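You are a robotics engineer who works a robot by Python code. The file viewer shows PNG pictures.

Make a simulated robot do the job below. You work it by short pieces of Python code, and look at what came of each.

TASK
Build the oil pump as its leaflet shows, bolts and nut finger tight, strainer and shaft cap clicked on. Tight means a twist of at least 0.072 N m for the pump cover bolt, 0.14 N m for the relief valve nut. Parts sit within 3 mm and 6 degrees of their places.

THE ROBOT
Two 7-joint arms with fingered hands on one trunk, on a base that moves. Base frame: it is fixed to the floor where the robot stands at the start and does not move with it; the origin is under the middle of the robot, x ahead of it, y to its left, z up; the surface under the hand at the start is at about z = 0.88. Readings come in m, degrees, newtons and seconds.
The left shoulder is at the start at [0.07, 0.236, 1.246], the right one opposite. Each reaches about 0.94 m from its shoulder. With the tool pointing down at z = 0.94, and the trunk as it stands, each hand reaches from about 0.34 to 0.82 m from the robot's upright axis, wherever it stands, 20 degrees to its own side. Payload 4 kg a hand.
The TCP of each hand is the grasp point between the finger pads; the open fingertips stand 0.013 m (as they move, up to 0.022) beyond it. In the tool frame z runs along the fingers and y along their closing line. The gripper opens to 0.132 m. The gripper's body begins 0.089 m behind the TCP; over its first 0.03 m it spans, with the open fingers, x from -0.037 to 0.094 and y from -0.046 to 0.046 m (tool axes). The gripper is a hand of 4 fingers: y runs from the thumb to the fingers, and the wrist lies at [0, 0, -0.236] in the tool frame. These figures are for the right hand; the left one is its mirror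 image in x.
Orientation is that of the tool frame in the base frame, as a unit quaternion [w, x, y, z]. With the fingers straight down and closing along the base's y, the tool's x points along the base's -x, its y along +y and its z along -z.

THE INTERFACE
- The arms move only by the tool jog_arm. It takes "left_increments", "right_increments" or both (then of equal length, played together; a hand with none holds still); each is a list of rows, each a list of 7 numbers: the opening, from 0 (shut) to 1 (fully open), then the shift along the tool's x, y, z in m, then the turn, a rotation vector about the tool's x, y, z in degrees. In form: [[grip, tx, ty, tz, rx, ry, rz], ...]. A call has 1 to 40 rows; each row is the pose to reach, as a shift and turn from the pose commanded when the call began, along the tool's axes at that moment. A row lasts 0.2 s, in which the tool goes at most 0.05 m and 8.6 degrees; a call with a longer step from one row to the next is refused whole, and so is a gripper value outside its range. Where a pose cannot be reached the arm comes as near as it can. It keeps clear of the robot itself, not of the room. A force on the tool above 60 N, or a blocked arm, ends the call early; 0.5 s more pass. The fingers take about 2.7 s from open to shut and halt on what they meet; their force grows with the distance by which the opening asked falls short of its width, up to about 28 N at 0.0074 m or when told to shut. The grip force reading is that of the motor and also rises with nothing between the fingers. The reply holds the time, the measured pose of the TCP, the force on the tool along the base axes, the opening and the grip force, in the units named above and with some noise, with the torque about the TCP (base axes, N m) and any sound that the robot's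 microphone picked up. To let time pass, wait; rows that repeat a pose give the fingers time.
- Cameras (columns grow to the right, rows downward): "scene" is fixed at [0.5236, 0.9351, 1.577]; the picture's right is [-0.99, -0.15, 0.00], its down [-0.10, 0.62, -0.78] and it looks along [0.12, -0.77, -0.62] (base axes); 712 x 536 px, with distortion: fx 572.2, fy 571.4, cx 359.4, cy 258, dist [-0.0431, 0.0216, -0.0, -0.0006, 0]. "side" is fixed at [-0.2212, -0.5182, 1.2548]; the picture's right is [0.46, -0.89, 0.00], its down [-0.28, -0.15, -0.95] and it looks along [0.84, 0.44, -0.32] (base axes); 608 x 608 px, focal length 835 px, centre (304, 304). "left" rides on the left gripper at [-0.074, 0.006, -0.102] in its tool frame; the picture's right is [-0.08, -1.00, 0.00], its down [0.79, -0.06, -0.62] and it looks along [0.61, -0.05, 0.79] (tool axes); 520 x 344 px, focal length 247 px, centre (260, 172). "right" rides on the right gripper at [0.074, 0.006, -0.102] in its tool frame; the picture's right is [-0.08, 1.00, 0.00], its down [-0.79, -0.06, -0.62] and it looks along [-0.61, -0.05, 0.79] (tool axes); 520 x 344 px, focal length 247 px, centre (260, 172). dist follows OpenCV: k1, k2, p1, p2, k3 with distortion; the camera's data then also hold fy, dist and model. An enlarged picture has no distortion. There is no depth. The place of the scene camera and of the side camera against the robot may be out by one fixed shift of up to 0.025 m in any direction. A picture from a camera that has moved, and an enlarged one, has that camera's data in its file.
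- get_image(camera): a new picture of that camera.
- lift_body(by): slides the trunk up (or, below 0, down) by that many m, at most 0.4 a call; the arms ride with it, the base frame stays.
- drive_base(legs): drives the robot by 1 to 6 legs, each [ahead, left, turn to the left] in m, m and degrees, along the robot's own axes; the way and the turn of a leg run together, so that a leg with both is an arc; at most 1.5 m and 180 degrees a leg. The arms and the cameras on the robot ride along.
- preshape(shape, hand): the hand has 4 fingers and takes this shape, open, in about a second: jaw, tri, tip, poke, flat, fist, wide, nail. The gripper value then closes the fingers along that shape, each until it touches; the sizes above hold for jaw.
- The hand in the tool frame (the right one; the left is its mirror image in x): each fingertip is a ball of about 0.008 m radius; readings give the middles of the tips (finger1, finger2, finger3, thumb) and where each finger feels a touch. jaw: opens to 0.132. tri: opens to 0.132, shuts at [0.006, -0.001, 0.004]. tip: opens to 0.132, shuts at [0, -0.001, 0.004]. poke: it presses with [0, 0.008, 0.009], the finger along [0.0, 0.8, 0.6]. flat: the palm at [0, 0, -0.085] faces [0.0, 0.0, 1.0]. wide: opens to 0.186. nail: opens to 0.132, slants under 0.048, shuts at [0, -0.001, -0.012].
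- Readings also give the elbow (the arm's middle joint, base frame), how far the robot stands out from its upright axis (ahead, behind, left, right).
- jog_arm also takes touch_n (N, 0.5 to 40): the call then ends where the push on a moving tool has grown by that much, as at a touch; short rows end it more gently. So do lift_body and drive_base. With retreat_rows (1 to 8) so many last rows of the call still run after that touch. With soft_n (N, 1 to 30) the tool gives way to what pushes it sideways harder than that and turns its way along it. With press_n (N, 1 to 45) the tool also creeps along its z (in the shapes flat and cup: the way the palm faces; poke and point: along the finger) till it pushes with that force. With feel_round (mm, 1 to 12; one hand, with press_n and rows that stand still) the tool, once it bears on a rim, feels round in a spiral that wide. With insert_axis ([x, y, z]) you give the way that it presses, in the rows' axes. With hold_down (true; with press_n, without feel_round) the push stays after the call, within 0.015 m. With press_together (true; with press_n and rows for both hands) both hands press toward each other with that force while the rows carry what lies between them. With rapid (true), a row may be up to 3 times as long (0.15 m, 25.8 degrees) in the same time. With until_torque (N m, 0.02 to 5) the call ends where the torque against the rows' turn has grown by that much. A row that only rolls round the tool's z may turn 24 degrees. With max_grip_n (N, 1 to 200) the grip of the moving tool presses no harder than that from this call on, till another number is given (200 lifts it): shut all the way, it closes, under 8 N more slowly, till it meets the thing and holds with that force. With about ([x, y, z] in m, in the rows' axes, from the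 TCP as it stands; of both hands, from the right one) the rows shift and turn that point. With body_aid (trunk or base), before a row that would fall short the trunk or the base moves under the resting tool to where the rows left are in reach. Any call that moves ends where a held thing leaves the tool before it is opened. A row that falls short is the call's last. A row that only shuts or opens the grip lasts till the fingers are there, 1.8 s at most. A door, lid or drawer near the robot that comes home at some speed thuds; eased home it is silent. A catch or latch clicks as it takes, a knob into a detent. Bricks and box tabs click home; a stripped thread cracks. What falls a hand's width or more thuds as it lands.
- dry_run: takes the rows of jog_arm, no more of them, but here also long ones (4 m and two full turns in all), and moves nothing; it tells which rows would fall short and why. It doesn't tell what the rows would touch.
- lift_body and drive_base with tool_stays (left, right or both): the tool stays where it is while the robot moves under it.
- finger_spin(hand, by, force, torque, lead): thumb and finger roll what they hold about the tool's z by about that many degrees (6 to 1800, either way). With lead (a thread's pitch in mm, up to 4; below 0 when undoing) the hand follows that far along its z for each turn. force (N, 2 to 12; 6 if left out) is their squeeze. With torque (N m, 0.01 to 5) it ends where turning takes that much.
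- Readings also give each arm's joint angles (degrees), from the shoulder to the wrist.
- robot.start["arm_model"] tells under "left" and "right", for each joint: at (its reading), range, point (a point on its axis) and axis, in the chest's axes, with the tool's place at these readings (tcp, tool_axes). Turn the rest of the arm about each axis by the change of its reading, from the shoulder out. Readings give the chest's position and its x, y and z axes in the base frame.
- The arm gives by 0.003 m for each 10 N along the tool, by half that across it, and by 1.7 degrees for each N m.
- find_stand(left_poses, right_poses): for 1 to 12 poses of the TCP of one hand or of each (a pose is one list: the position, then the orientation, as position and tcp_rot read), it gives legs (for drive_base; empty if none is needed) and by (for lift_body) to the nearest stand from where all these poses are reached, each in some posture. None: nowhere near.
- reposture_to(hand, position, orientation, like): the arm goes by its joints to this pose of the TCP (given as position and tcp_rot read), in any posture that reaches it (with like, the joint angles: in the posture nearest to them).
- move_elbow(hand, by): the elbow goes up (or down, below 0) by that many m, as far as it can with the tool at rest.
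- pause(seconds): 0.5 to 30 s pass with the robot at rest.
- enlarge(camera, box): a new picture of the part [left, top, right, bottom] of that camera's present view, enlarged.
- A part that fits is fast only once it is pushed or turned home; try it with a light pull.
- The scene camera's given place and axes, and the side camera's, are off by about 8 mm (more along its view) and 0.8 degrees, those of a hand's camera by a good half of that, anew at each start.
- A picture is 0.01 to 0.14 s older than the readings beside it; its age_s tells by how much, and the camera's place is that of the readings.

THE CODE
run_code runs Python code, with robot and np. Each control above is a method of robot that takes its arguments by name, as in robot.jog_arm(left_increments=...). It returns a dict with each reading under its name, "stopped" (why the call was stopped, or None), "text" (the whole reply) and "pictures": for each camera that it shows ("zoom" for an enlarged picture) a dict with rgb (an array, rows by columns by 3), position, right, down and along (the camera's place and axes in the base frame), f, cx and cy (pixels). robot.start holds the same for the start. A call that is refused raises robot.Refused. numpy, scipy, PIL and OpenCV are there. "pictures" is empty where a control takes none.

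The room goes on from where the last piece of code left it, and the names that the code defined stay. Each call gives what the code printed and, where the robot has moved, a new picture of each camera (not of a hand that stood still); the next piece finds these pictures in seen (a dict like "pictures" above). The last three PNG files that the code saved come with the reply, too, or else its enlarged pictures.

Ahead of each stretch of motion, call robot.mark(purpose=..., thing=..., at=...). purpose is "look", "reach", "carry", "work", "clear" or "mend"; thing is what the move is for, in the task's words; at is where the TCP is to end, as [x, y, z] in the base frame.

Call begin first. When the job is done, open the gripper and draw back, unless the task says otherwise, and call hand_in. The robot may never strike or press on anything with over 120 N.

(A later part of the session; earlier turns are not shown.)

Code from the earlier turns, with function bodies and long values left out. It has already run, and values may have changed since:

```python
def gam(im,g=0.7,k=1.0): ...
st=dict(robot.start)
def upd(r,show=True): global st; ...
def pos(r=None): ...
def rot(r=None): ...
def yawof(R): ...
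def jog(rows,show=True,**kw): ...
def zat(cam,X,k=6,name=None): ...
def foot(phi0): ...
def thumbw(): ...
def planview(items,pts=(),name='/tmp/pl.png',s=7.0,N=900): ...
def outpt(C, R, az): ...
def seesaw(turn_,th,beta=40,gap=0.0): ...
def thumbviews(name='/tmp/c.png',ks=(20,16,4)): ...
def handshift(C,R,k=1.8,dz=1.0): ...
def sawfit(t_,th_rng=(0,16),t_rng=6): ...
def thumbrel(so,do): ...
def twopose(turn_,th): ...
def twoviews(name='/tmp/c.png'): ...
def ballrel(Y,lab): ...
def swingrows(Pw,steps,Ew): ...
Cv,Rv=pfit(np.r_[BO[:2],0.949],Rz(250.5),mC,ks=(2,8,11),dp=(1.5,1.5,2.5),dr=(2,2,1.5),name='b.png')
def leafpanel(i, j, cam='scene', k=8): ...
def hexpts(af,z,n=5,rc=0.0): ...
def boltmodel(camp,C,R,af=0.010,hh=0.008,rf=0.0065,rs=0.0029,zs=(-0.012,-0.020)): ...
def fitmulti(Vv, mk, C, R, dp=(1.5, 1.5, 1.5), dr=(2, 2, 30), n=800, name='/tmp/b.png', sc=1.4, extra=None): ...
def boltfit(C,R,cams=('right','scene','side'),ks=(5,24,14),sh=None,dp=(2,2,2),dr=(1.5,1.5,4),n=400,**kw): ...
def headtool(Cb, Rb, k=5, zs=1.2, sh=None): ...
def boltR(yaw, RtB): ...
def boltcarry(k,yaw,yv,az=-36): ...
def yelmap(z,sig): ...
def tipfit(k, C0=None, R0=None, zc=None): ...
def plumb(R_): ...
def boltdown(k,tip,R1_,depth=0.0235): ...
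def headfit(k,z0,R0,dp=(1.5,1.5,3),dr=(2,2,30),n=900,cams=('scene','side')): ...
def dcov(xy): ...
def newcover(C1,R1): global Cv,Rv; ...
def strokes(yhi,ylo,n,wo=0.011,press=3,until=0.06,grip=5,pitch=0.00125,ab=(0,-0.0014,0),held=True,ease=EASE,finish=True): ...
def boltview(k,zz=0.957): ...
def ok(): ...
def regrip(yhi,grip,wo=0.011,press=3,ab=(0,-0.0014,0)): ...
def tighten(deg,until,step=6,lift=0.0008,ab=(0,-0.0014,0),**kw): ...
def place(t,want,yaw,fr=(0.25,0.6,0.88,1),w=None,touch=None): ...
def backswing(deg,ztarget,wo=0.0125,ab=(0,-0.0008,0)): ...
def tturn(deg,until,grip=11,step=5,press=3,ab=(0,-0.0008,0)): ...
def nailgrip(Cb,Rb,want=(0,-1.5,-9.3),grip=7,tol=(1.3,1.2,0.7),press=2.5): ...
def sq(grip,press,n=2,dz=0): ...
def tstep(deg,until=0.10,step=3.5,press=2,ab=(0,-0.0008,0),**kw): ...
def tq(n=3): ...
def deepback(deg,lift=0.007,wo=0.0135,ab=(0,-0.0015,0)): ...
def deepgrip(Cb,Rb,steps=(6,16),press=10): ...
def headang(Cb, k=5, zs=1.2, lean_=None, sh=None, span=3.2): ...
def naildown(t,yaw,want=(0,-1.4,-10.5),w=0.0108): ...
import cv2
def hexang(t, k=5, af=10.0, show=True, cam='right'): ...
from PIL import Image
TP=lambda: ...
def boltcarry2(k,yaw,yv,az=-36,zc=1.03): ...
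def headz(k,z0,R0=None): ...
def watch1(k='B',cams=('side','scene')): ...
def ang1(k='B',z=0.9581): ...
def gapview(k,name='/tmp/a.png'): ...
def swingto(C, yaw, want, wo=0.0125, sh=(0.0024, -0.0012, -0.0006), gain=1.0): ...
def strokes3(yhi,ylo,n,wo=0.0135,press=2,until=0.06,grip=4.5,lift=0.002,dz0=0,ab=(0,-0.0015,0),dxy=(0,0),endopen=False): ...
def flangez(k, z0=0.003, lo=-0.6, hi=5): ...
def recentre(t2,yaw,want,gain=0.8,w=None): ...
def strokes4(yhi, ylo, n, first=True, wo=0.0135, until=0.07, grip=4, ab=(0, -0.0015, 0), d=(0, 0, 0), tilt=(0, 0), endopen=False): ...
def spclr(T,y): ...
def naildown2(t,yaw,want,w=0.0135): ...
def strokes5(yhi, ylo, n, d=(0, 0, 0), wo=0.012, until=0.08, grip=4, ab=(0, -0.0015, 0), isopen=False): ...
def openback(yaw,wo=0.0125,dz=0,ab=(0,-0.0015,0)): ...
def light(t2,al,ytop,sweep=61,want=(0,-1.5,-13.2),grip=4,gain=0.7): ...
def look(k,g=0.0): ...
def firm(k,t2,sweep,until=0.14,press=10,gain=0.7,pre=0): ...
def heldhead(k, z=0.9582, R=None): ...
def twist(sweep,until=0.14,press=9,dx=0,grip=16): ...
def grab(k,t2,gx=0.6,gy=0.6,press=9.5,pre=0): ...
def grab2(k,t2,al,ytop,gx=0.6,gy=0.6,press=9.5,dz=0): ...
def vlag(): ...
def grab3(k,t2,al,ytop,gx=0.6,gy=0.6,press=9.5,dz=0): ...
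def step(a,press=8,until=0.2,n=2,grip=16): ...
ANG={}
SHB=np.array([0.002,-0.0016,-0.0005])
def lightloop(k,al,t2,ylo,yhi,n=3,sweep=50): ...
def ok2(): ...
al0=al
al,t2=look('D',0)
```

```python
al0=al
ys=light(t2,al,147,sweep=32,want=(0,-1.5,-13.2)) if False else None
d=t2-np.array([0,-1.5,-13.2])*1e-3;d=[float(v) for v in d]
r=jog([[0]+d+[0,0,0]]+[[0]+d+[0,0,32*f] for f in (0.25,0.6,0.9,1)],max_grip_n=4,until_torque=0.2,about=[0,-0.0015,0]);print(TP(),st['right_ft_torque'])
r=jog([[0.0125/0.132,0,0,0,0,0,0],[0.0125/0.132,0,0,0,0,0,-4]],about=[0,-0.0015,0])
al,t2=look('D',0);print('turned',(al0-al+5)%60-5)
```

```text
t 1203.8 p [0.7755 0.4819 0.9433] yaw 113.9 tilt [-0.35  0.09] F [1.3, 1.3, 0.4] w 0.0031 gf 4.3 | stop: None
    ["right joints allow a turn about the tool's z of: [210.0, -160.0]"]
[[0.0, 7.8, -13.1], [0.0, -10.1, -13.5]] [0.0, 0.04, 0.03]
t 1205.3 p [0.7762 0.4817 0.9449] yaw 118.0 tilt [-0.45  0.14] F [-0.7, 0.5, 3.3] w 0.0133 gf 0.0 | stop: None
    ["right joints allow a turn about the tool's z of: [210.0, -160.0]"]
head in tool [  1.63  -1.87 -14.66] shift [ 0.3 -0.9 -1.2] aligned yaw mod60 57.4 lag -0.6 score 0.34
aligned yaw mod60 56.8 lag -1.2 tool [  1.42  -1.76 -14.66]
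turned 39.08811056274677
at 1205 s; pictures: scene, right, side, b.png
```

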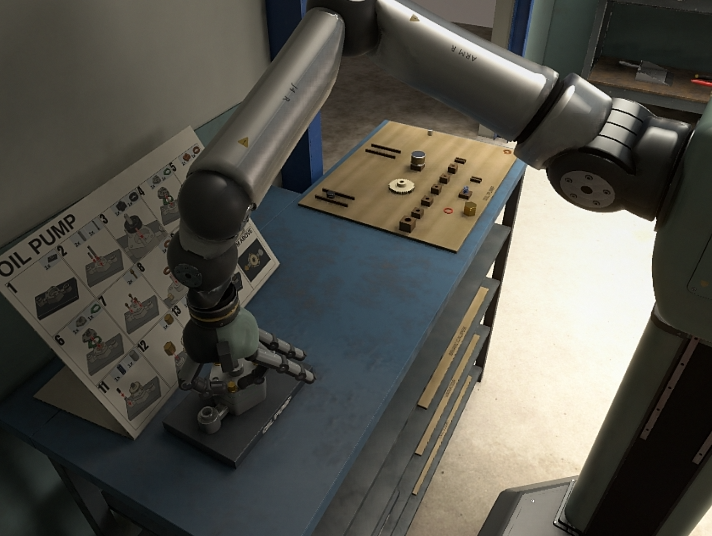

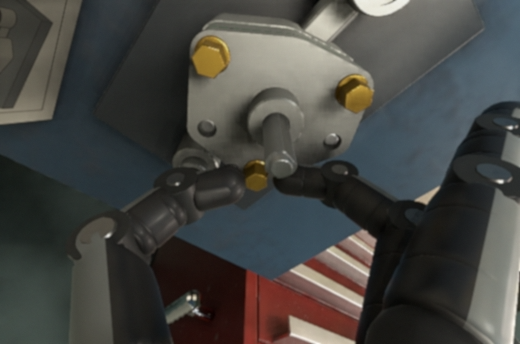

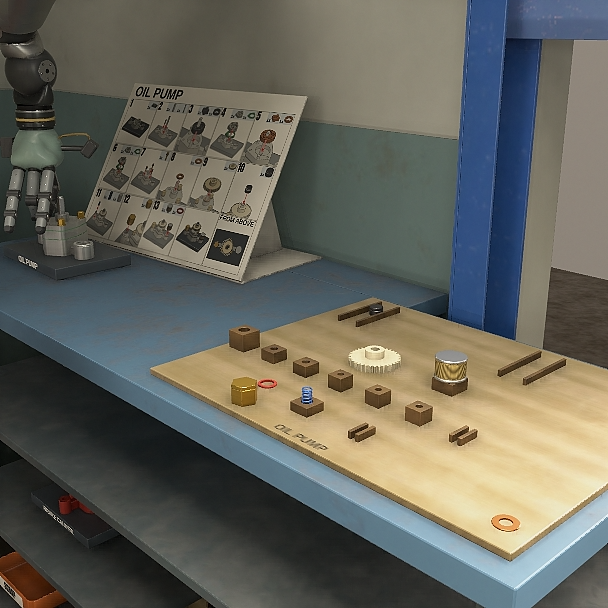

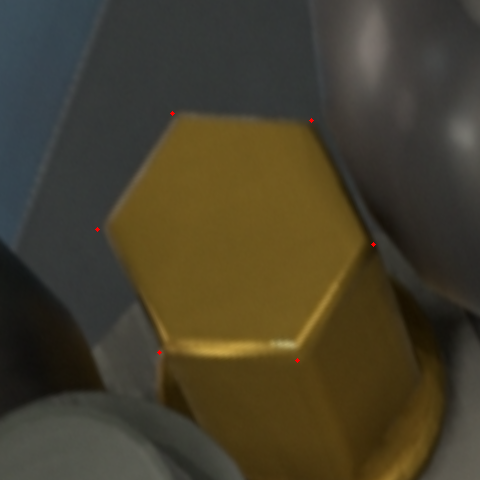

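```python
al0=al
ys=light(t2,al,120,sweep=45,want=(0,-1.5,-13.5))
openback(135);al,t2=look('D',-0.1);print('turned',(al0-al+5)%60-5)
for k in 'AB': ANG[k].append(ang1(k))
print({k:np.round(v,1).tolist() for k,v in ANG.items()})
```

```text
t 1207.5 p [0.7763 0.4811 0.9469] yaw 71.5 tilt [-0.25 -0.04] F [-0.4, 0.6, 4.2] w 0.0061 gf 4.2 | stop: None
    ["right joints allow a turn about the tool's z of: [160.0, -200.0]"]
start 116.8 [-0.01, 0.0, 0.0] [[0.0, 9.5, -11.1], [0.2, -13.0, -13.3]]
t 1210.0 p [0.7759 0.48   0.9461] yaw 135.7 tilt [-0.45 -0.19] F [-0.1, 0.5, 0.5] w 0.0125 gf 0.0 | stop: None
    ["right joints allow a turn about the tool's z of: [230.0, -140.0]"]
head in tool [  0.43  -2.14 -12.97] shift [ 1.2 -1.1 -0.8] aligned yaw mod60 16.1 lag 0.4 score 0.39
aligned yaw mod60 16.7 lag 1.0 tool [  0.42  -2.16 -12.97]
turned 40.11457017103756
head in tool [ 55.67   4.07 -13.16] shift [ 1.1 -1.1 -1. ]
aligned yaw mod60 10.7 lag -5.0 tool [ 55.65   4.02 -13.16]
head in tool [ 22.98  48.98 -12.47] shift [ 1.1 -0.6 -0.8]
aligned yaw mod60 57.9 lag -17.8 tool [ 22.69  48.96 -12.47]
{'A': [59.3, 3.4, 10.7], 'B': [58.0, 58.2, 57.9], 'D': [53.4]}
at 1211 s; pictures: scene, right, side, b.png
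```

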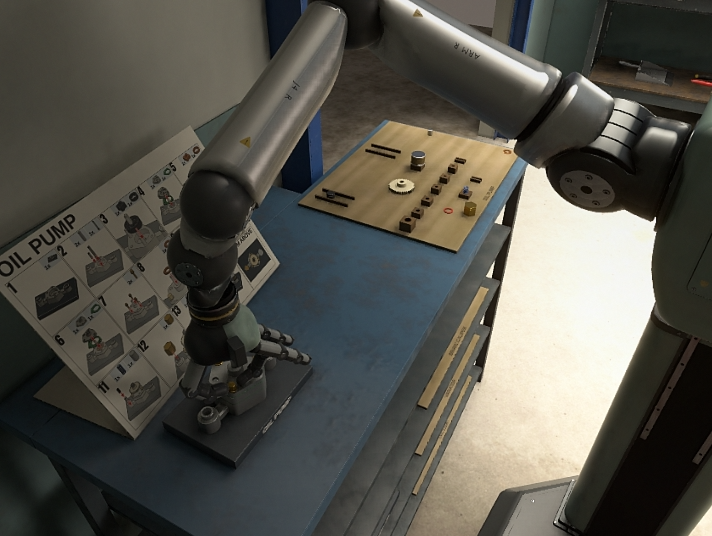

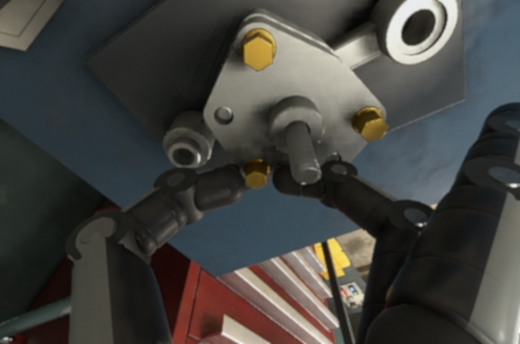

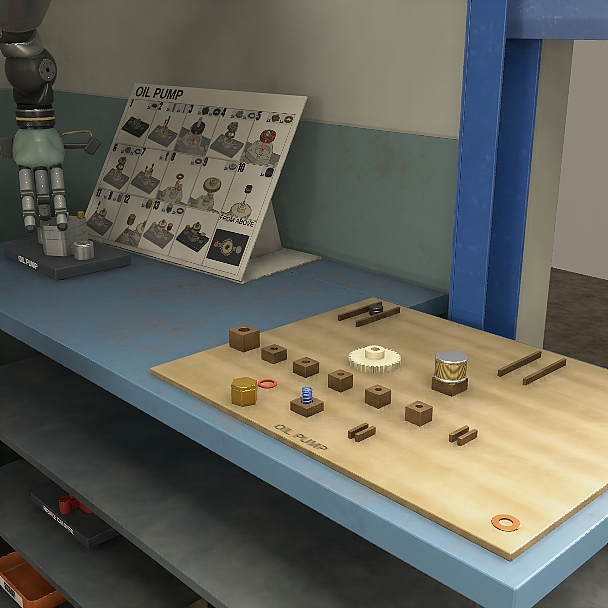

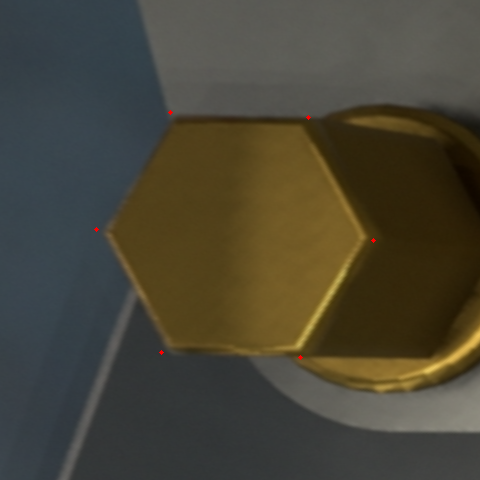

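```python
print(st['right_ft_force'])
out=[]
for i in range(3):
    upd(robot.pause(seconds=6),False);out.append((st['time'] if 'time' in st else None,round(float(ang1('A')),1),round(float(look('D',-0.1)[0]),1),st['right_ft_force']))
print(out)
```

```text
[-0.1, 0.5, 0.5]
head in tool [ 55.59   3.97 -13.08] shift [ 1.2 -1.2 -0.9]
aligned yaw mod60 12.1 lag -3.5 tool [ 55.59   3.9  -13.08]
head in tool [  0.07  -2.19 -12.62] shift [ 1.5 -1.4 -0.5] aligned yaw mod60 17.9 lag 2.3 score 0.40
aligned yaw mod60 18.2 lag 2.6 tool [ -0.01  -2.17 -12.62]
head in tool [ 55.57   3.96 -12.99] shift [ 1.2 -1.2 -0.8]
aligned yaw mod60 12.1 lag -3.5 tool [ 55.57   3.9  -12.99]
head in tool [  0.25  -2.16 -12.87] shift [ 1.4 -1.3 -0.8] aligned yaw mod60 17.8 lag 2.2 score 0.40
aligned yaw mod60 18.1 lag 2.5 tool [  0.2   -2.16 -12.87]
head in tool [ 55.59   3.95 -13.1 ] shift [ 1.2 -1.2 -0.9]
aligned yaw mod60 12.0 lag -3.6 tool [ 55.6    3.89 -13.1 ]
head in tool [  0.09  -2.19 -12.64] shift [ 1.5 -1.4 -0.5] aligned yaw mod60 17.9 lag 2.3 score 0.40
aligned yaw mod60 18.1 lag 2.5 tool [  0.01  -2.17 -12.64]
[(None, 12.1, 18.2, [-0.3, 0.4, 0.1]), (None, 12.1, 18.1, [-0.3, -0.2, -0.6]), (None, 12.0, 18.1, [0.0, 0.0, 0.2])]
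at 1229 s; pictures: scene, side, b.png
```

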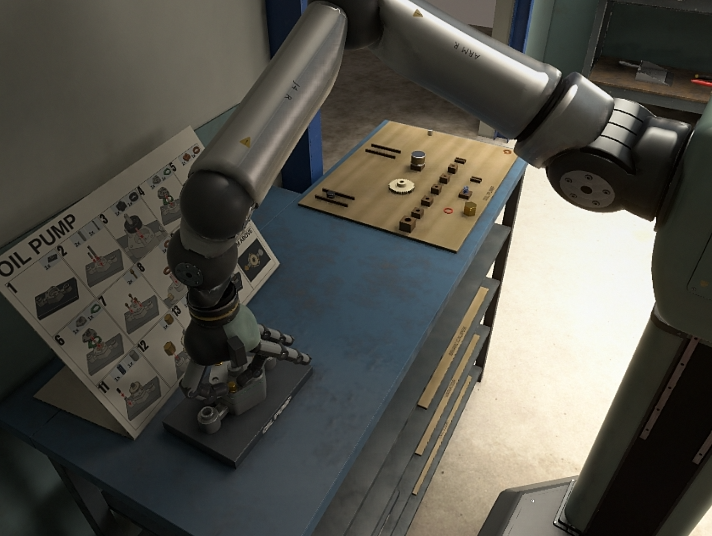

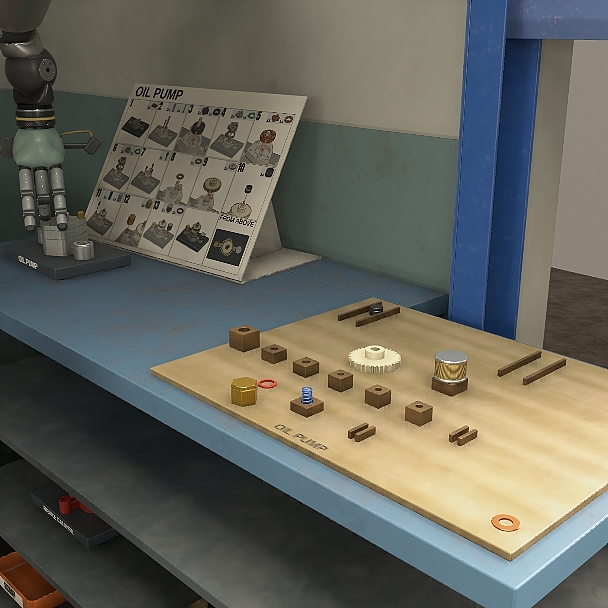

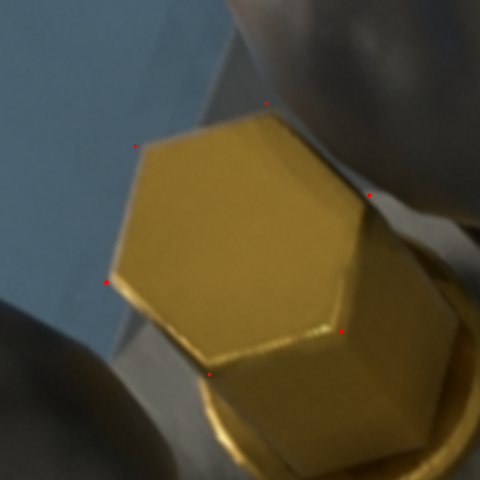

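```python
def firm(ylo,a=8,press=8,grip=16,stop=0.11,nmax=8):
    ims=[];done=False
    for i in range(nmax):
        y=yawof(rot());y+=360*round((ylo+40-y)/360)
        if y-a<ylo-2: print('end of range');break
        r=jog([[0,0,0,0,0,0,float(a*f)] for f in (0.4,0.8,1)],show=False,press_n=press,max_grip_n=grip,until_torque=0.28,about=[0,-0.0015,0])
        tz=[st['right_ft_torque'][2]];F=st['right_ft_force']
        if tz[0]>0.07:
            for j in range(2): upd(robot.pause(seconds=0.5),False);tz.append(st['right_ft_torque'][2])
        ims.append(vlag());tp=np.array(st['right_fingertips'])*1e3
        print('yaw',round(yawof(rot()),1),'tz',tz,'F',F,'z',round(pos()[2],4),'sep',round(tp[1,1]-tp[3,1],1),'stop' if r['stopped'] else '')
        if len(tz)>1 and np.mean(tz)>=stop: done=True;break
        if np.hypot(*F[:2])>7 or not 10.5<tp[1,1]-tp[3,1]<21: print('grip is off');break
    ims=(ims+[ims[0]*0]*8)[:max(4,4*int(np.ceil(len(ims)/4)))]
    Image.fromarray(np.vstack([np.hstack(ims[i:i+4]) for i in range(0,len(ims),4)])).save('/tmp/a.png');return done
al,t2=look('D',-0.1)
robot.mark(purpose='work',thing='pump cover bolt',at=[float(v) for v in pos()])
grab3('D',t2,al,139,dz=0.001)
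done=firm(75,nmax=6);print(done)
```

```text
head in tool [  0.24  -2.17 -12.86] shift [ 1.4 -1.3 -0.7] aligned yaw mod60 18.0 lag 2.4 score 0.40
aligned yaw mod60 18.0 lag 2.4 tool [  0.2   -2.16 -12.86]
t 1229.9 p [0.7766 0.4803 0.9465] yaw 137.7 tilt [ 0. -0.] F [0.4, 0.2, 2.8] w 0.0068 gf 3.3 | stop: None
    ["right joints allow a turn about the tool's z of: [230.0, -140.0]"]
[[0.6, 10.3, -10.5], [0.3, -12.8, -12.9]]
t 1231.2 p [0.7766 0.4816 0.9426] yaw 137.7 tilt [ 0. -0.] F [0.2, 0.6, 7.2] w 0.0064 gf 5.9 | stop: None
    ['right_touch: [-, [0.0003, 0.0048, -0.0101], -, [0.0015, -0.0065, -0.0108]]', "right joints allow a turn about the tool's z of: [230.0, -140.0]"]
[[0.4, 7.1, -13.8], [0.0, -11.0, -15.0]] [-0.01, -0.01, -0.02]
t 1232.3 p [0.7764 0.4813 0.9423] yaw 137.8 tilt [ 0.02 -0.26] F [0.7, -0.4, 6.7] w 0.0043 gf 16.1 | stop: None
    ['left_mean force: [-0.19, 0.18, 0.14]', 'right_mean force: [0.09, 0.17, 8.08]', "right joints allow a turn about the tool's z of: [230.0, -140.0]"]
rose -0.3 [-0.07, 0.01, 0.05] [[0.1, 6.0, -14.0], [0.2, -8.6, -15.7]]
yaw 130.1 tz [0.02] F [0.9, -0.3, 7.1] z 0.9428 sep 14.5 
yaw 122.0 tz [-0.01] F [1.1, 0.5, 7.4] z 0.9427 sep 14.5 
yaw 113.8 tz [0.02] F [0.1, -0.5, 7.0] z 0.9426 sep 14.5 
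yaw 105.8 tz [-0.01] F [1.1, 0.1, 6.5] z 0.9427 sep 14.5 
yaw 97.9 tz [0.02] F [1.4, 0.2, 8.0] z 0.9426 sep 14.5 
yaw 90.3 tz [0.03] F [0.6, -1.1, 6.7] z 0.9432 sep 14.5 
False
at 1241 s; pictures: scene, right, side, b.png, a.png
```

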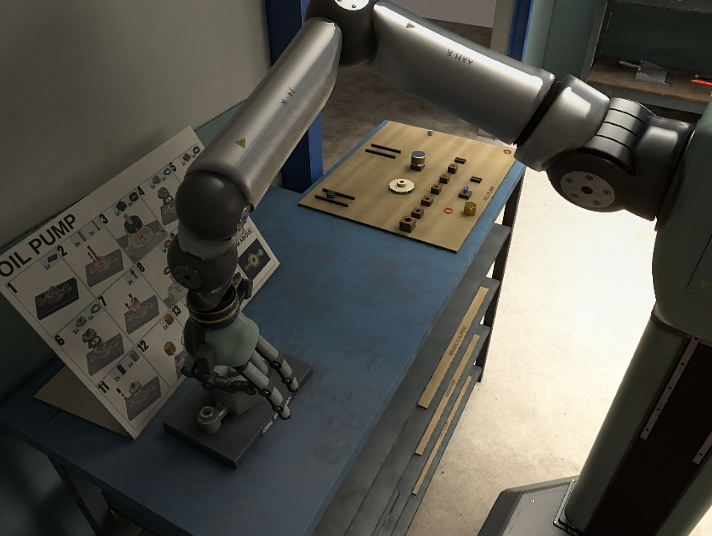

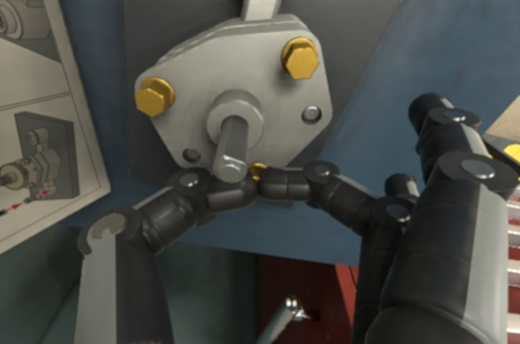

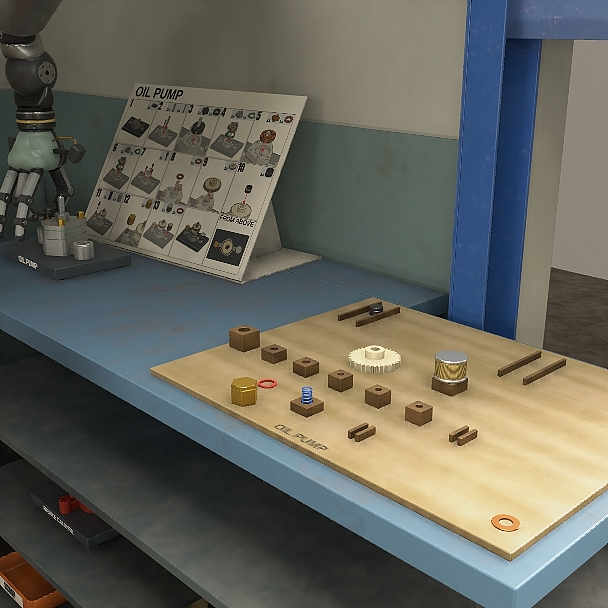

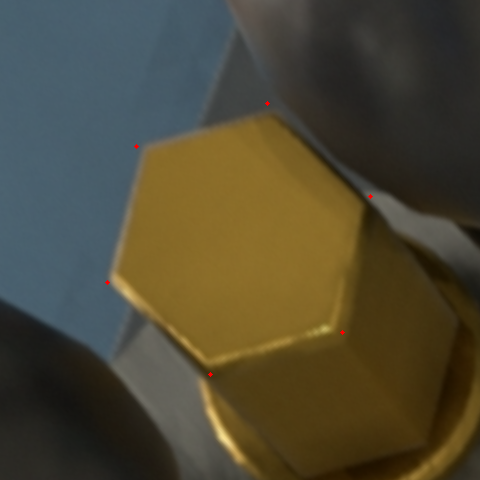

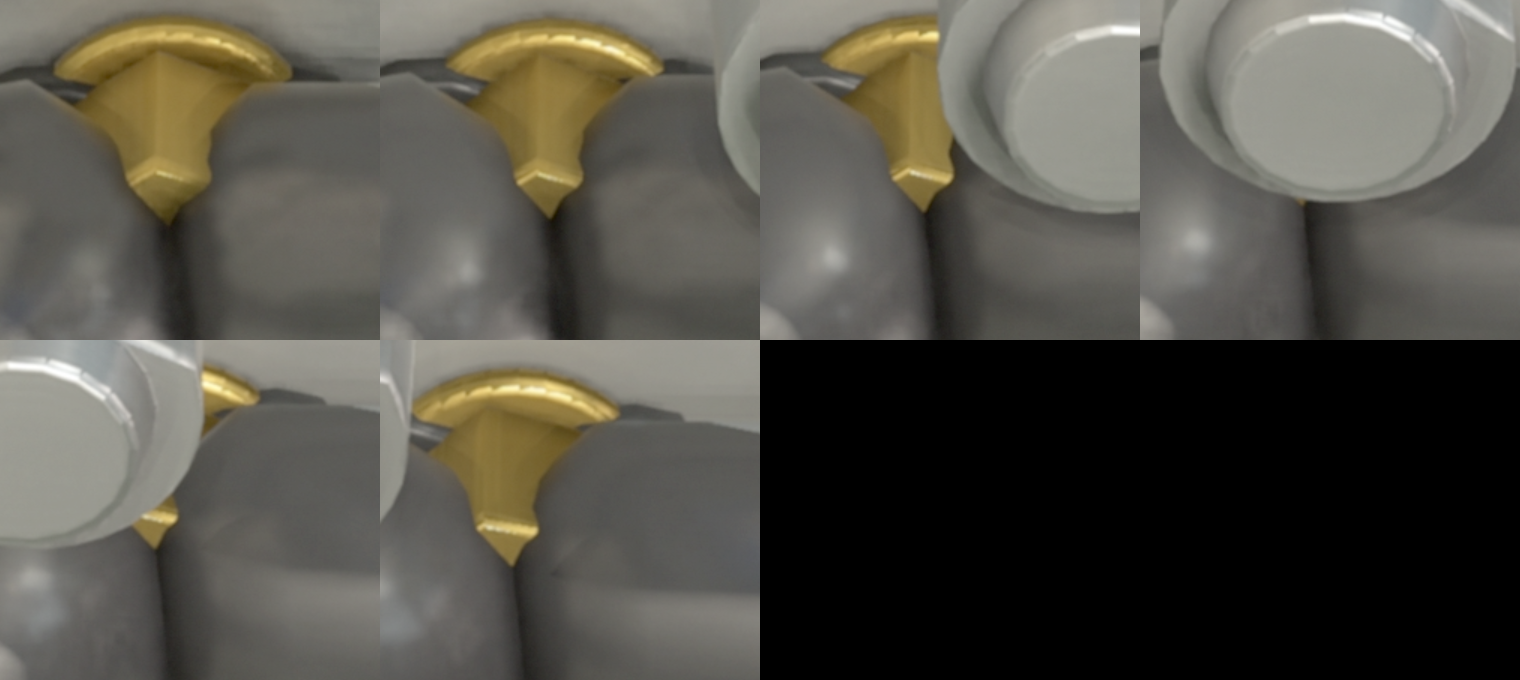

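```python
done=firm(55,a=5,nmax=2);print(done)
```

```text
yaw 85.2 tz [0.06] F [2.2, -0.6, 6.9] z 0.9431 sep 14.5 
yaw 79.9 tz [0.02] F [2.2, -1.0, 6.7] z 0.9432 sep 15.6 
False
at 1244 s; pictures: scene, right, side, a.png
```

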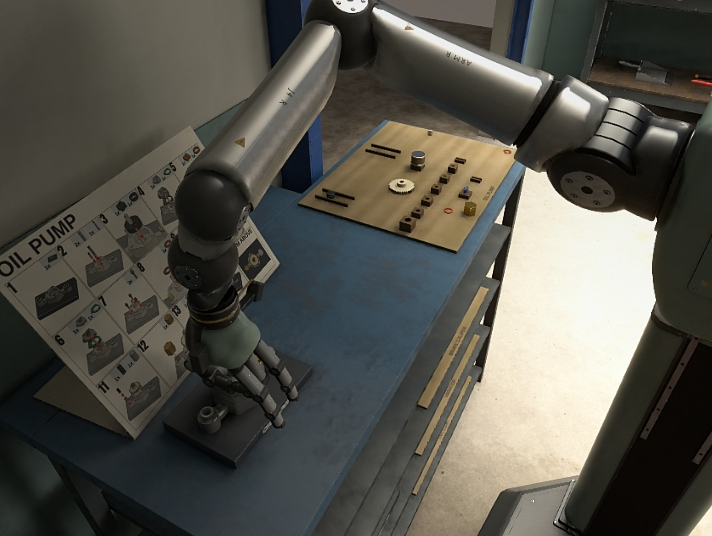

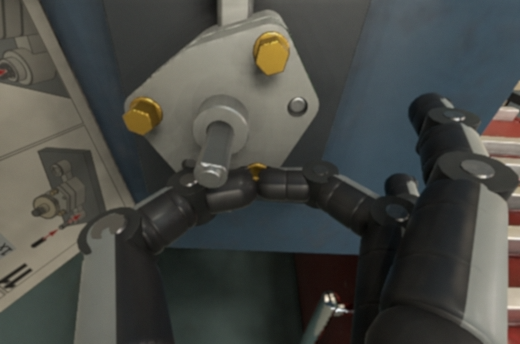

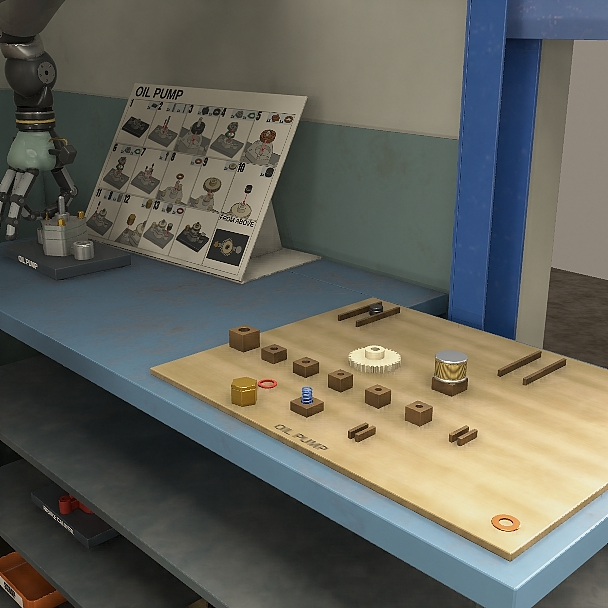

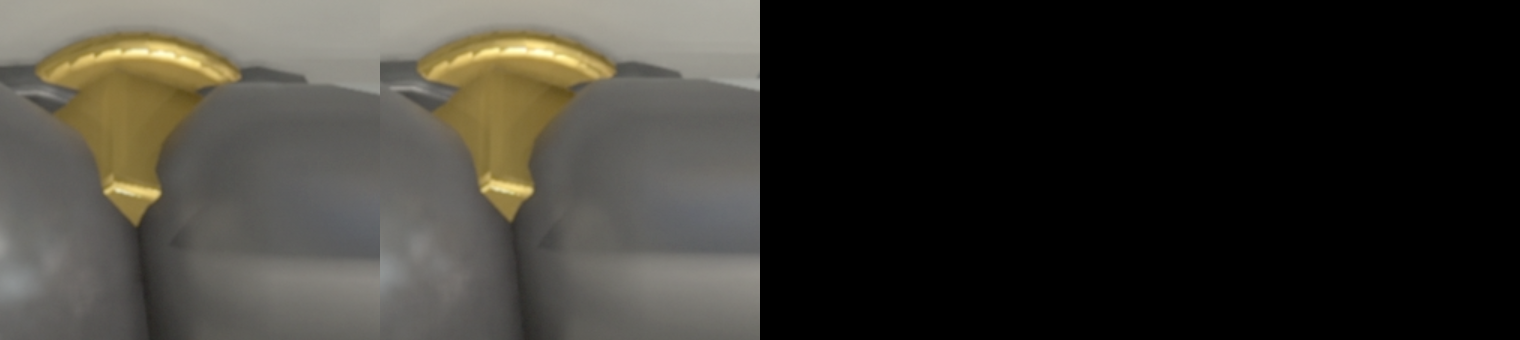

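```python
done=firm(57,a=7.5,nmax=3);print(done)
if not done:
    ye=yawof(rot());openback(ye+66,dz=-0.004);upd(robot.pause(seconds=0.5),False)
    al,t2=look('D',-0.2)
    for k in 'AB': ANG[k].append(ang1(k))
    print({k:np.round(v,1).tolist() for k,v in ANG.items()})
```

```text
yaw 72.8 tz [0.04] F [1.2, -0.2, 7.4] z 0.9434 sep 16.3 
yaw 65.1 tz [0.05] F [2.0, -2.4, 7.7] z 0.9433 sep 16.3 
yaw 57.6 tz [0.1, 0.02, 0.03] F [2.0, -2.3, 6.6] z 0.9425 sep 14.3 
False
t 1255.9 p [0.7762 0.4789 0.9449] yaw 123.3 tilt [-0.15  0.21] F [0.2, -0.8, 1.5] w 0.0139 gf 0.0 | stop: None
    ['right_touch: [-, [0.0024, 0.0107, -0.0029], -, [0.0007, -0.0104, -0.0033]]', "right joints allow a turn about the tool's z of: [210.0, -150.0]"]
head in tool [ -0.64  -1.73 -13.32] shift [ 1.5 -2.  -1. ] aligned yaw mod60 5.7 lag 2.2 score 0.36
aligned yaw mod60 5.1 lag 1.7 tool [ -0.68  -1.73 -13.32]
head in tool [ 55.29  -7.46 -13.26] shift [ 1.  -1.5 -0.7]
aligned yaw mod60 20.7 lag 17.3 tool [ 55.09  -7.65 -13.26]
head in tool [ 32.11  43.75 -13.23] shift [ 1.7 -1.5 -0.9]
aligned yaw mod60 58.7 lag -4.7 tool [ 32.28  44.   -13.23]
{'A': [59.3, 3.4, 10.7, 20.7], 'B': [58.0, 58.2, 57.9, 58.7], 'D': [53.4]}
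at 1258 s; pictures: scene, right, side, a.png, b.png
```

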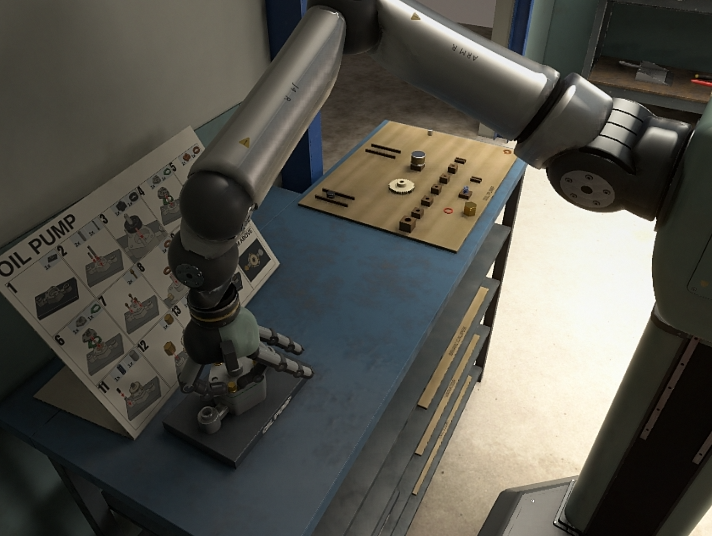

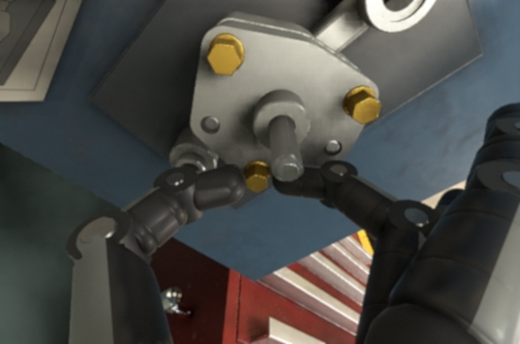

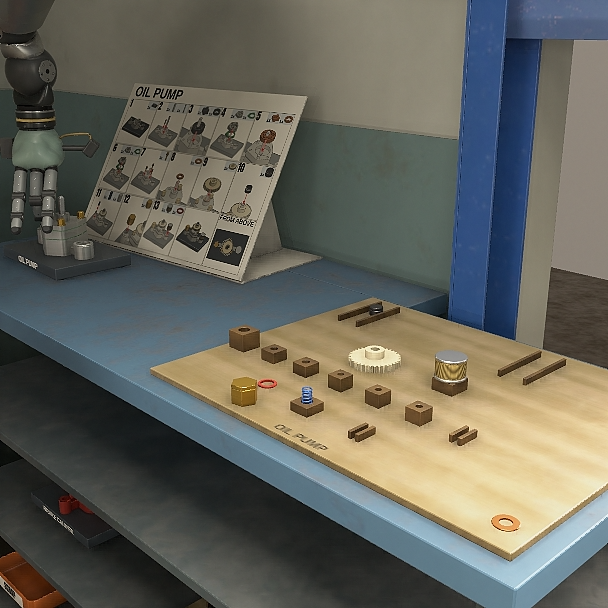

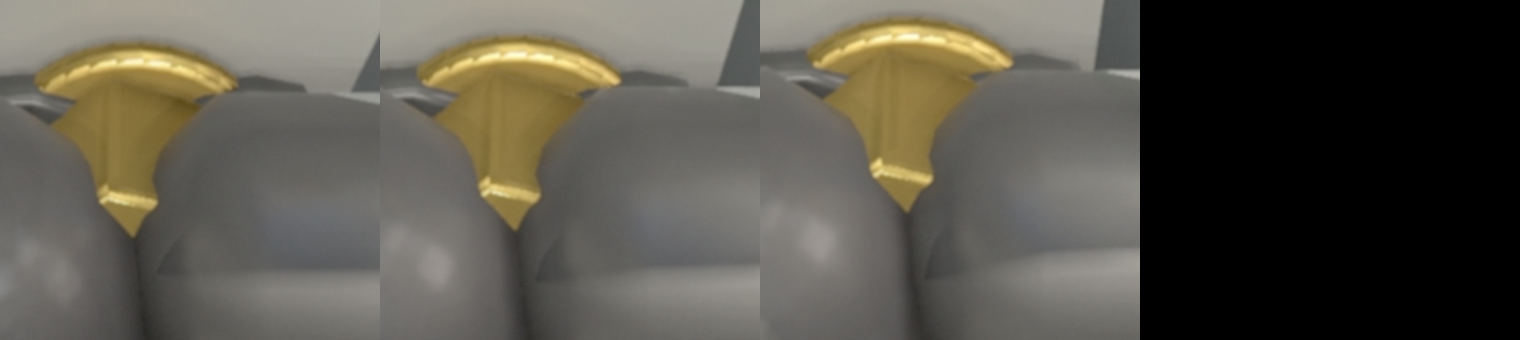

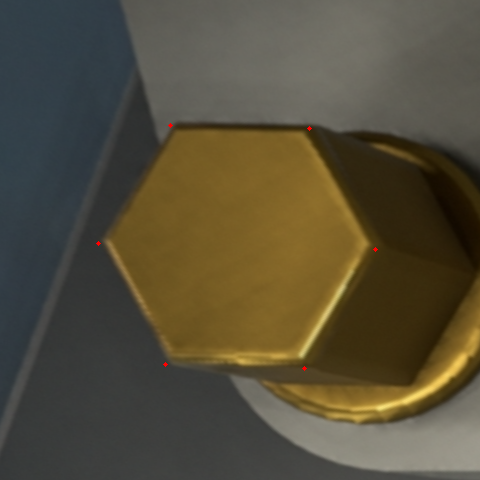

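```python
grab3('D',t2,al,128,dz=0.001)
done=firm(57,a=8,nmax=5);print(done)
```

```text
t 1259.0 p [0.7788 0.4809 0.9446] yaw 125.0 tilt [-0.2   0.11] F [2.1, 0.8, 5.1] w 0.0074 gf 3.2 | stop: None
    ['right_touch: [-, [0.0011, 0.0071, -0.0036], -, [0.0015, -0.0067, -0.0043]]', "right joints allow a turn about the tool's z of: [220.0, -150.0]"]
[[-0.4, 11.9, -10.6], [-0.2, -12.8, -12.4]]
t 1260.2 p [0.7766 0.48   0.9421] yaw 125.0 tilt [-0.36 -0.2 ] F [-1.1, 0.2, 6.9] w 0.0053 gf 6.0 | stop: None
    ['right_touch: [-, [0.0003, 0.0063, -0.0104], -, [0.0006, -0.0071, -0.0087]]', "right joints allow a turn about the tool's z of: [220.0, -150.0]"]
[[0.5, 5.8, -14.6], [-0.2, -10.3, -15.2]] [-0.12, 0.12, -0.03]
t 1261.3 p [0.7757 0.481  0.9411] yaw 125.0 tilt [-0.2   0.11] F [-1.1, -0.7, 7.7] w 0.0035 gf 15.7 | stop: None
    ['left_mean force: [-0.37, 0.14, -0.04]', 'right_mean force: [-0.87, -0.74, 7.73]', "right joints allow a turn about the tool's z of: [220.0, -150.0]"]
rose -1.0 [-0.1, 0.02, 0.0] [[0.6, 5.3, -13.8], [-0.1, -8.7, -14.1]]
yaw 117.6 tz [0.11, 0.13, 0.12] F [-3.2, 1.0, 5.6] z 0.9408 sep 14.2 
True
at 1264 s; pictures: scene, right, side, a.png
```

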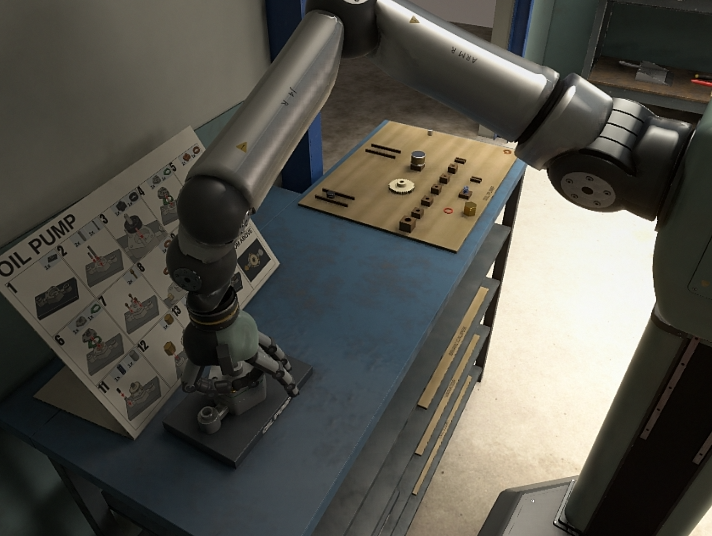

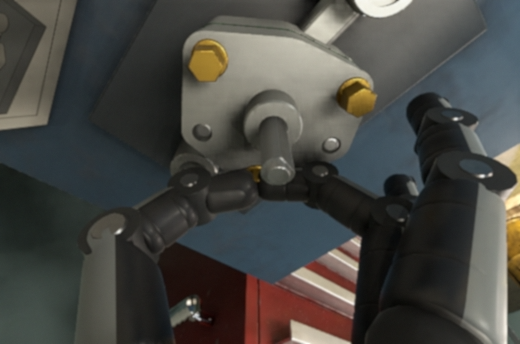

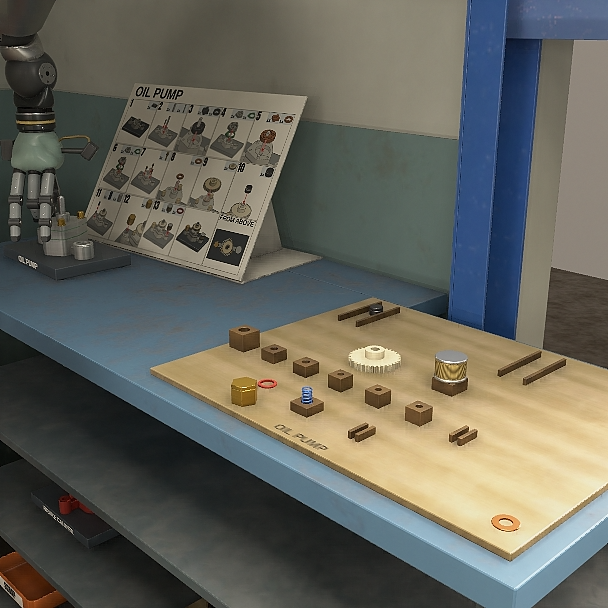

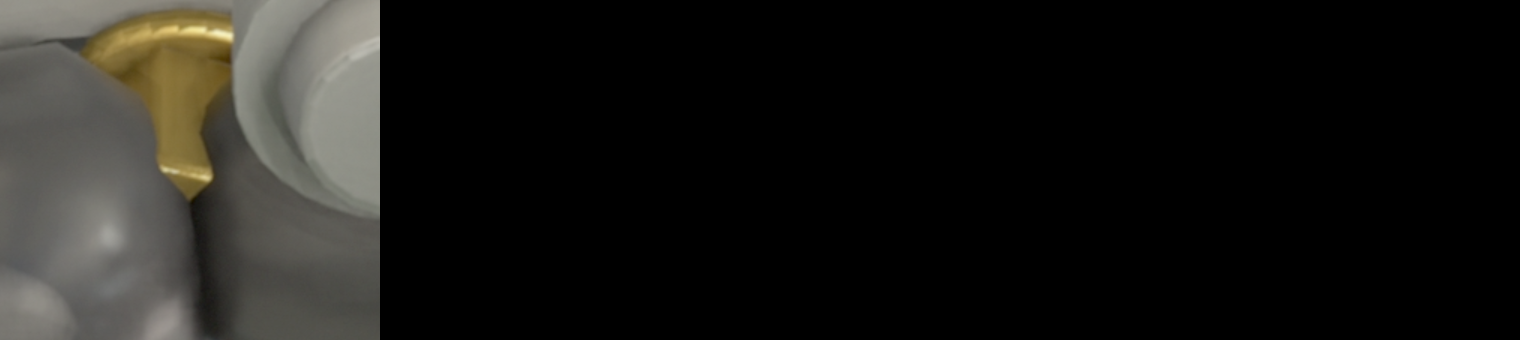

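```python
done=firm(57,a=5,nmax=3,stop=0.15);print(done)
```

```text
yaw 116.6 tz [0.11, 0.04, 0.06] F [-0.5, 0.6, 3.6] z 0.9425 sep 14.7 stop
yaw 112.2 tz [0.07] F [-0.6, 1.0, 8.4] z 0.9422 sep 14.3 
yaw 106.8 tz [0.05] F [-0.4, -0.7, 8.0] z 0.9413 sep 14.8 
False
at 1270 s; pictures: scene, right, side, a.png
```

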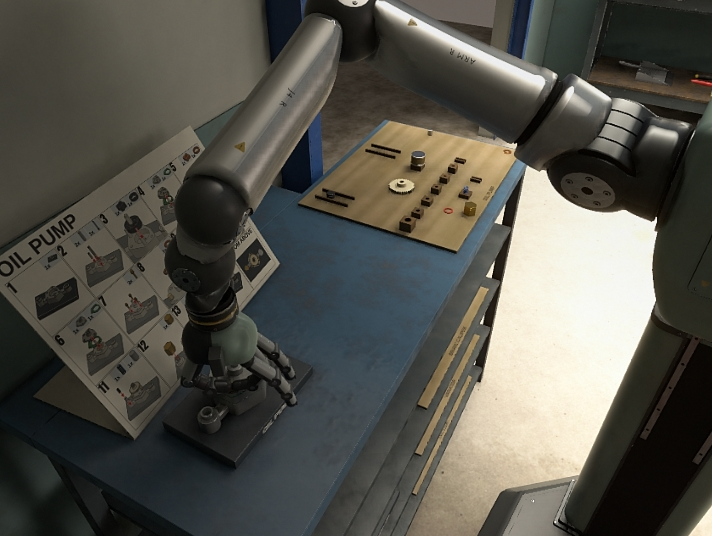

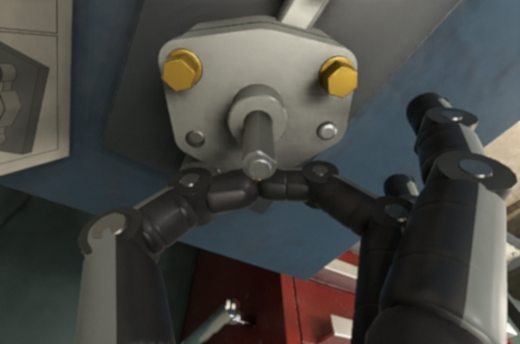

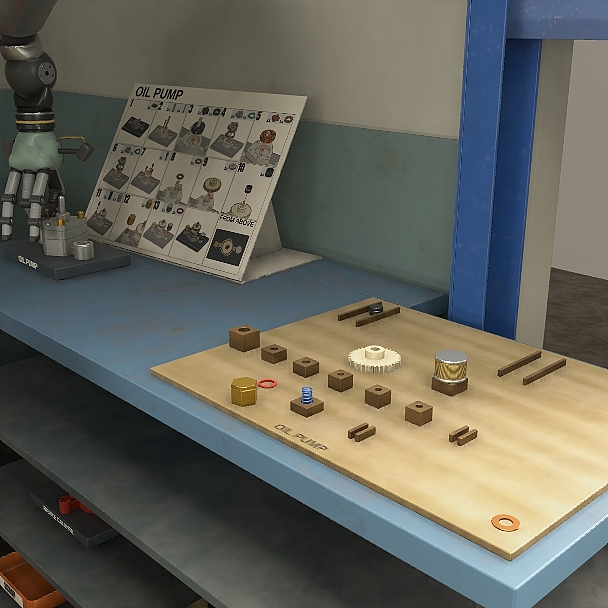

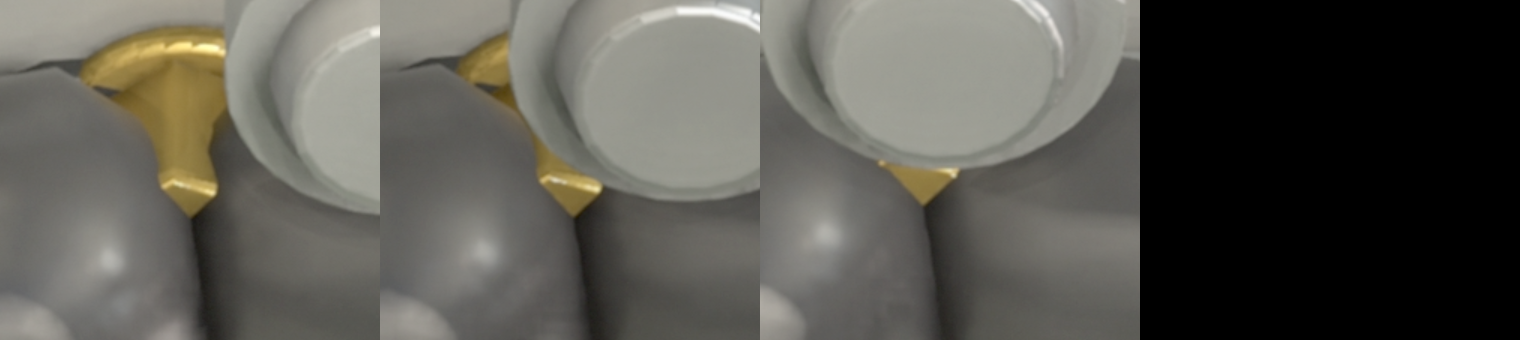

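```python
done=firm(57,a=6,nmax=4,stop=0.12);print(done)
```

```text
yaw 100.9 tz [0.02] F [0.0, -0.1, 8.1] z 0.9414 sep 14.8 
yaw 94.6 tz [0.02] F [-0.7, -0.6, 8.9] z 0.9414 sep 14.5 
yaw 89.0 tz [0.04] F [0.1, 0.6, 6.5] z 0.9414 sep 15.0 
yaw 82.9 tz [0.03] F [1.4, 0.3, 7.6] z 0.9414 sep 14.1 
False
at 1281 s; pictures: scene, right, side, a.png
```

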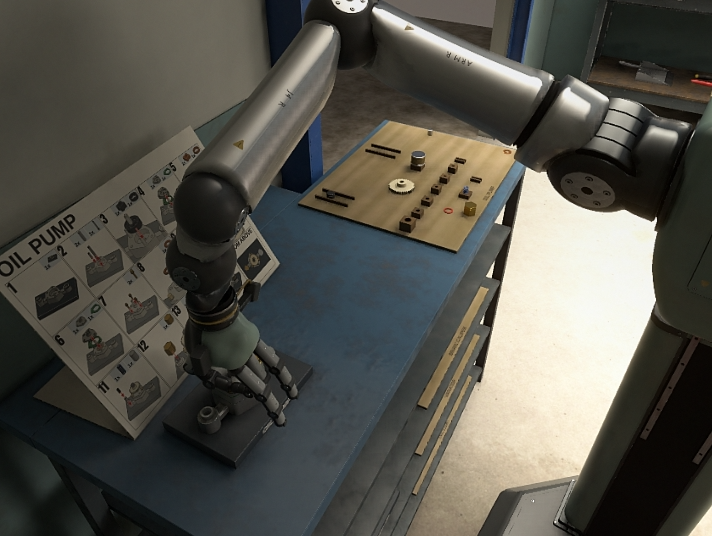

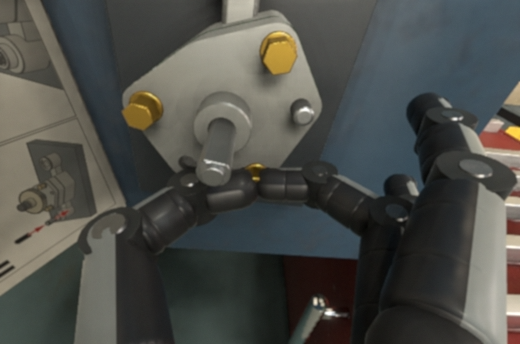

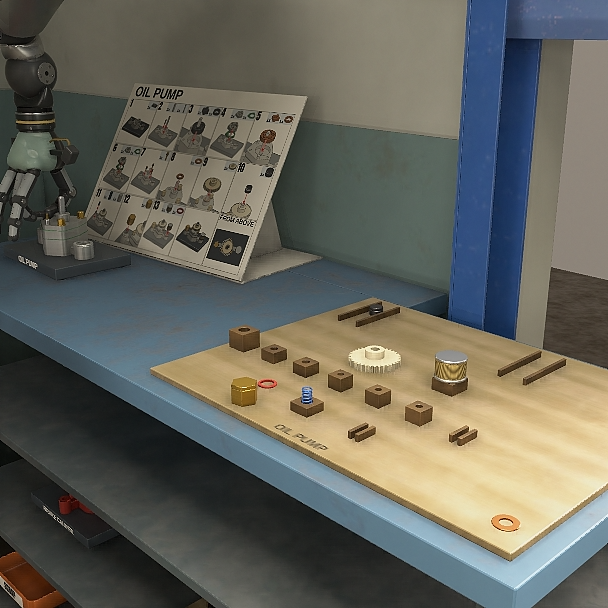

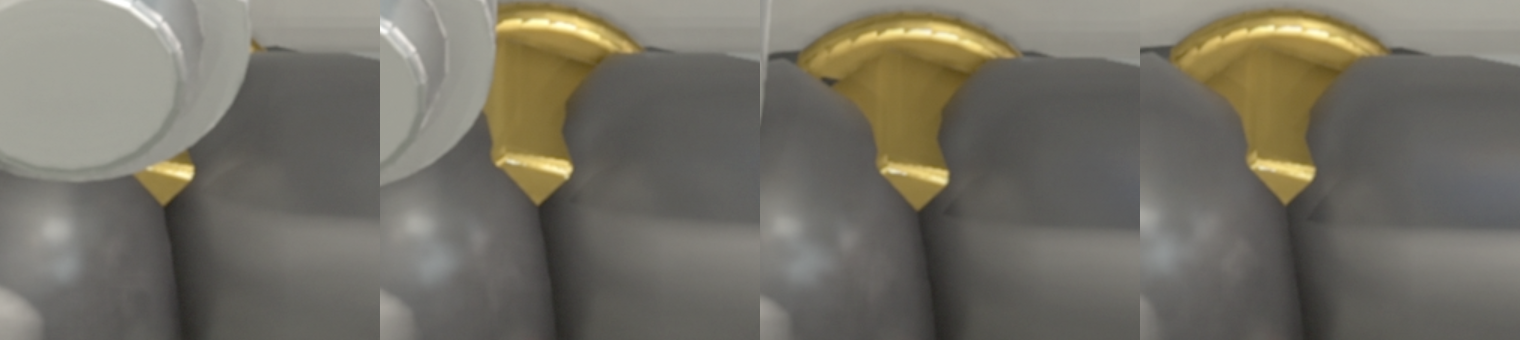

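```python
robot.mark(purpose='clear',thing='pump cover bolt',at=[float(v) for v in pos()+[0,0,0.02]])
g=0.015/0.132
r=jog([[g,0,0,-0.002,0,0,0],[g,0,0,-0.010,0,0,0],[g,0,0,-0.020,0,0,0]],max_grip_n=5)
upd(robot.pause(seconds=0.5),False)
C=np.r_[Cv[:2],0.95]
a=zat('side',C,12);b=zat('scene',C,10);c=zat('right',C-SHB,2)
Image.fromarray(np.hstack([cv2.resize(gam(x['rgb'],0.7),(int(620*x['rgb'].shape[1]/x['rgb'].shape[0]),620)) for x in (a,b)])).save('/tmp/a.png');Image.fromarray(cv2.resize(gam(c['rgb'],0.7),None,fx=2,fy=2)).save('/tmp/c.png')
for k in 'ABD': ANG[k].append(ang1(k))
print({k:np.round(v,1).tolist() for k,v in ANG.items()})
```

```text
t 1282.2 p [0.7757 0.483  0.9582] yaw 82.7 tilt [-0.42 -0.22] F [-0.6, 0.3, 0.8] w 0.0141 gf 0.1 | stop: None
    ["right joints allow a turn about the tool's z of: [170.0, -190.0]"]
head in tool [ 38.24 -43.43   0.03] shift [ 0.6 -2.2 -0.3]
aligned yaw mod60 27.6 lag 4.9 tool [ 38.59 -43.56   0.03]
head in tool [54.81 10.03 -0.27] shift [ 0.9 -1.4 -0.9]
aligned yaw mod60 57.0 lag -25.7 tool [54.7  10.19 -0.27]
head in tool [ 0.22 -2.77 -0.27] shift [ 1.  -2.  -0.7]
aligned yaw mod60 27.4 lag 4.7 tool [ 0.48 -2.58 -0.26]
{'A': [59.3, 3.4, 10.7, 20.7, 27.6], 'B': [58.0, 58.2, 57.9, 58.7, 57.0], 'D': [53.4, 27.4]}
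at 1283 s; pictures: scene, right, side, a.png, c.png, b.png
```

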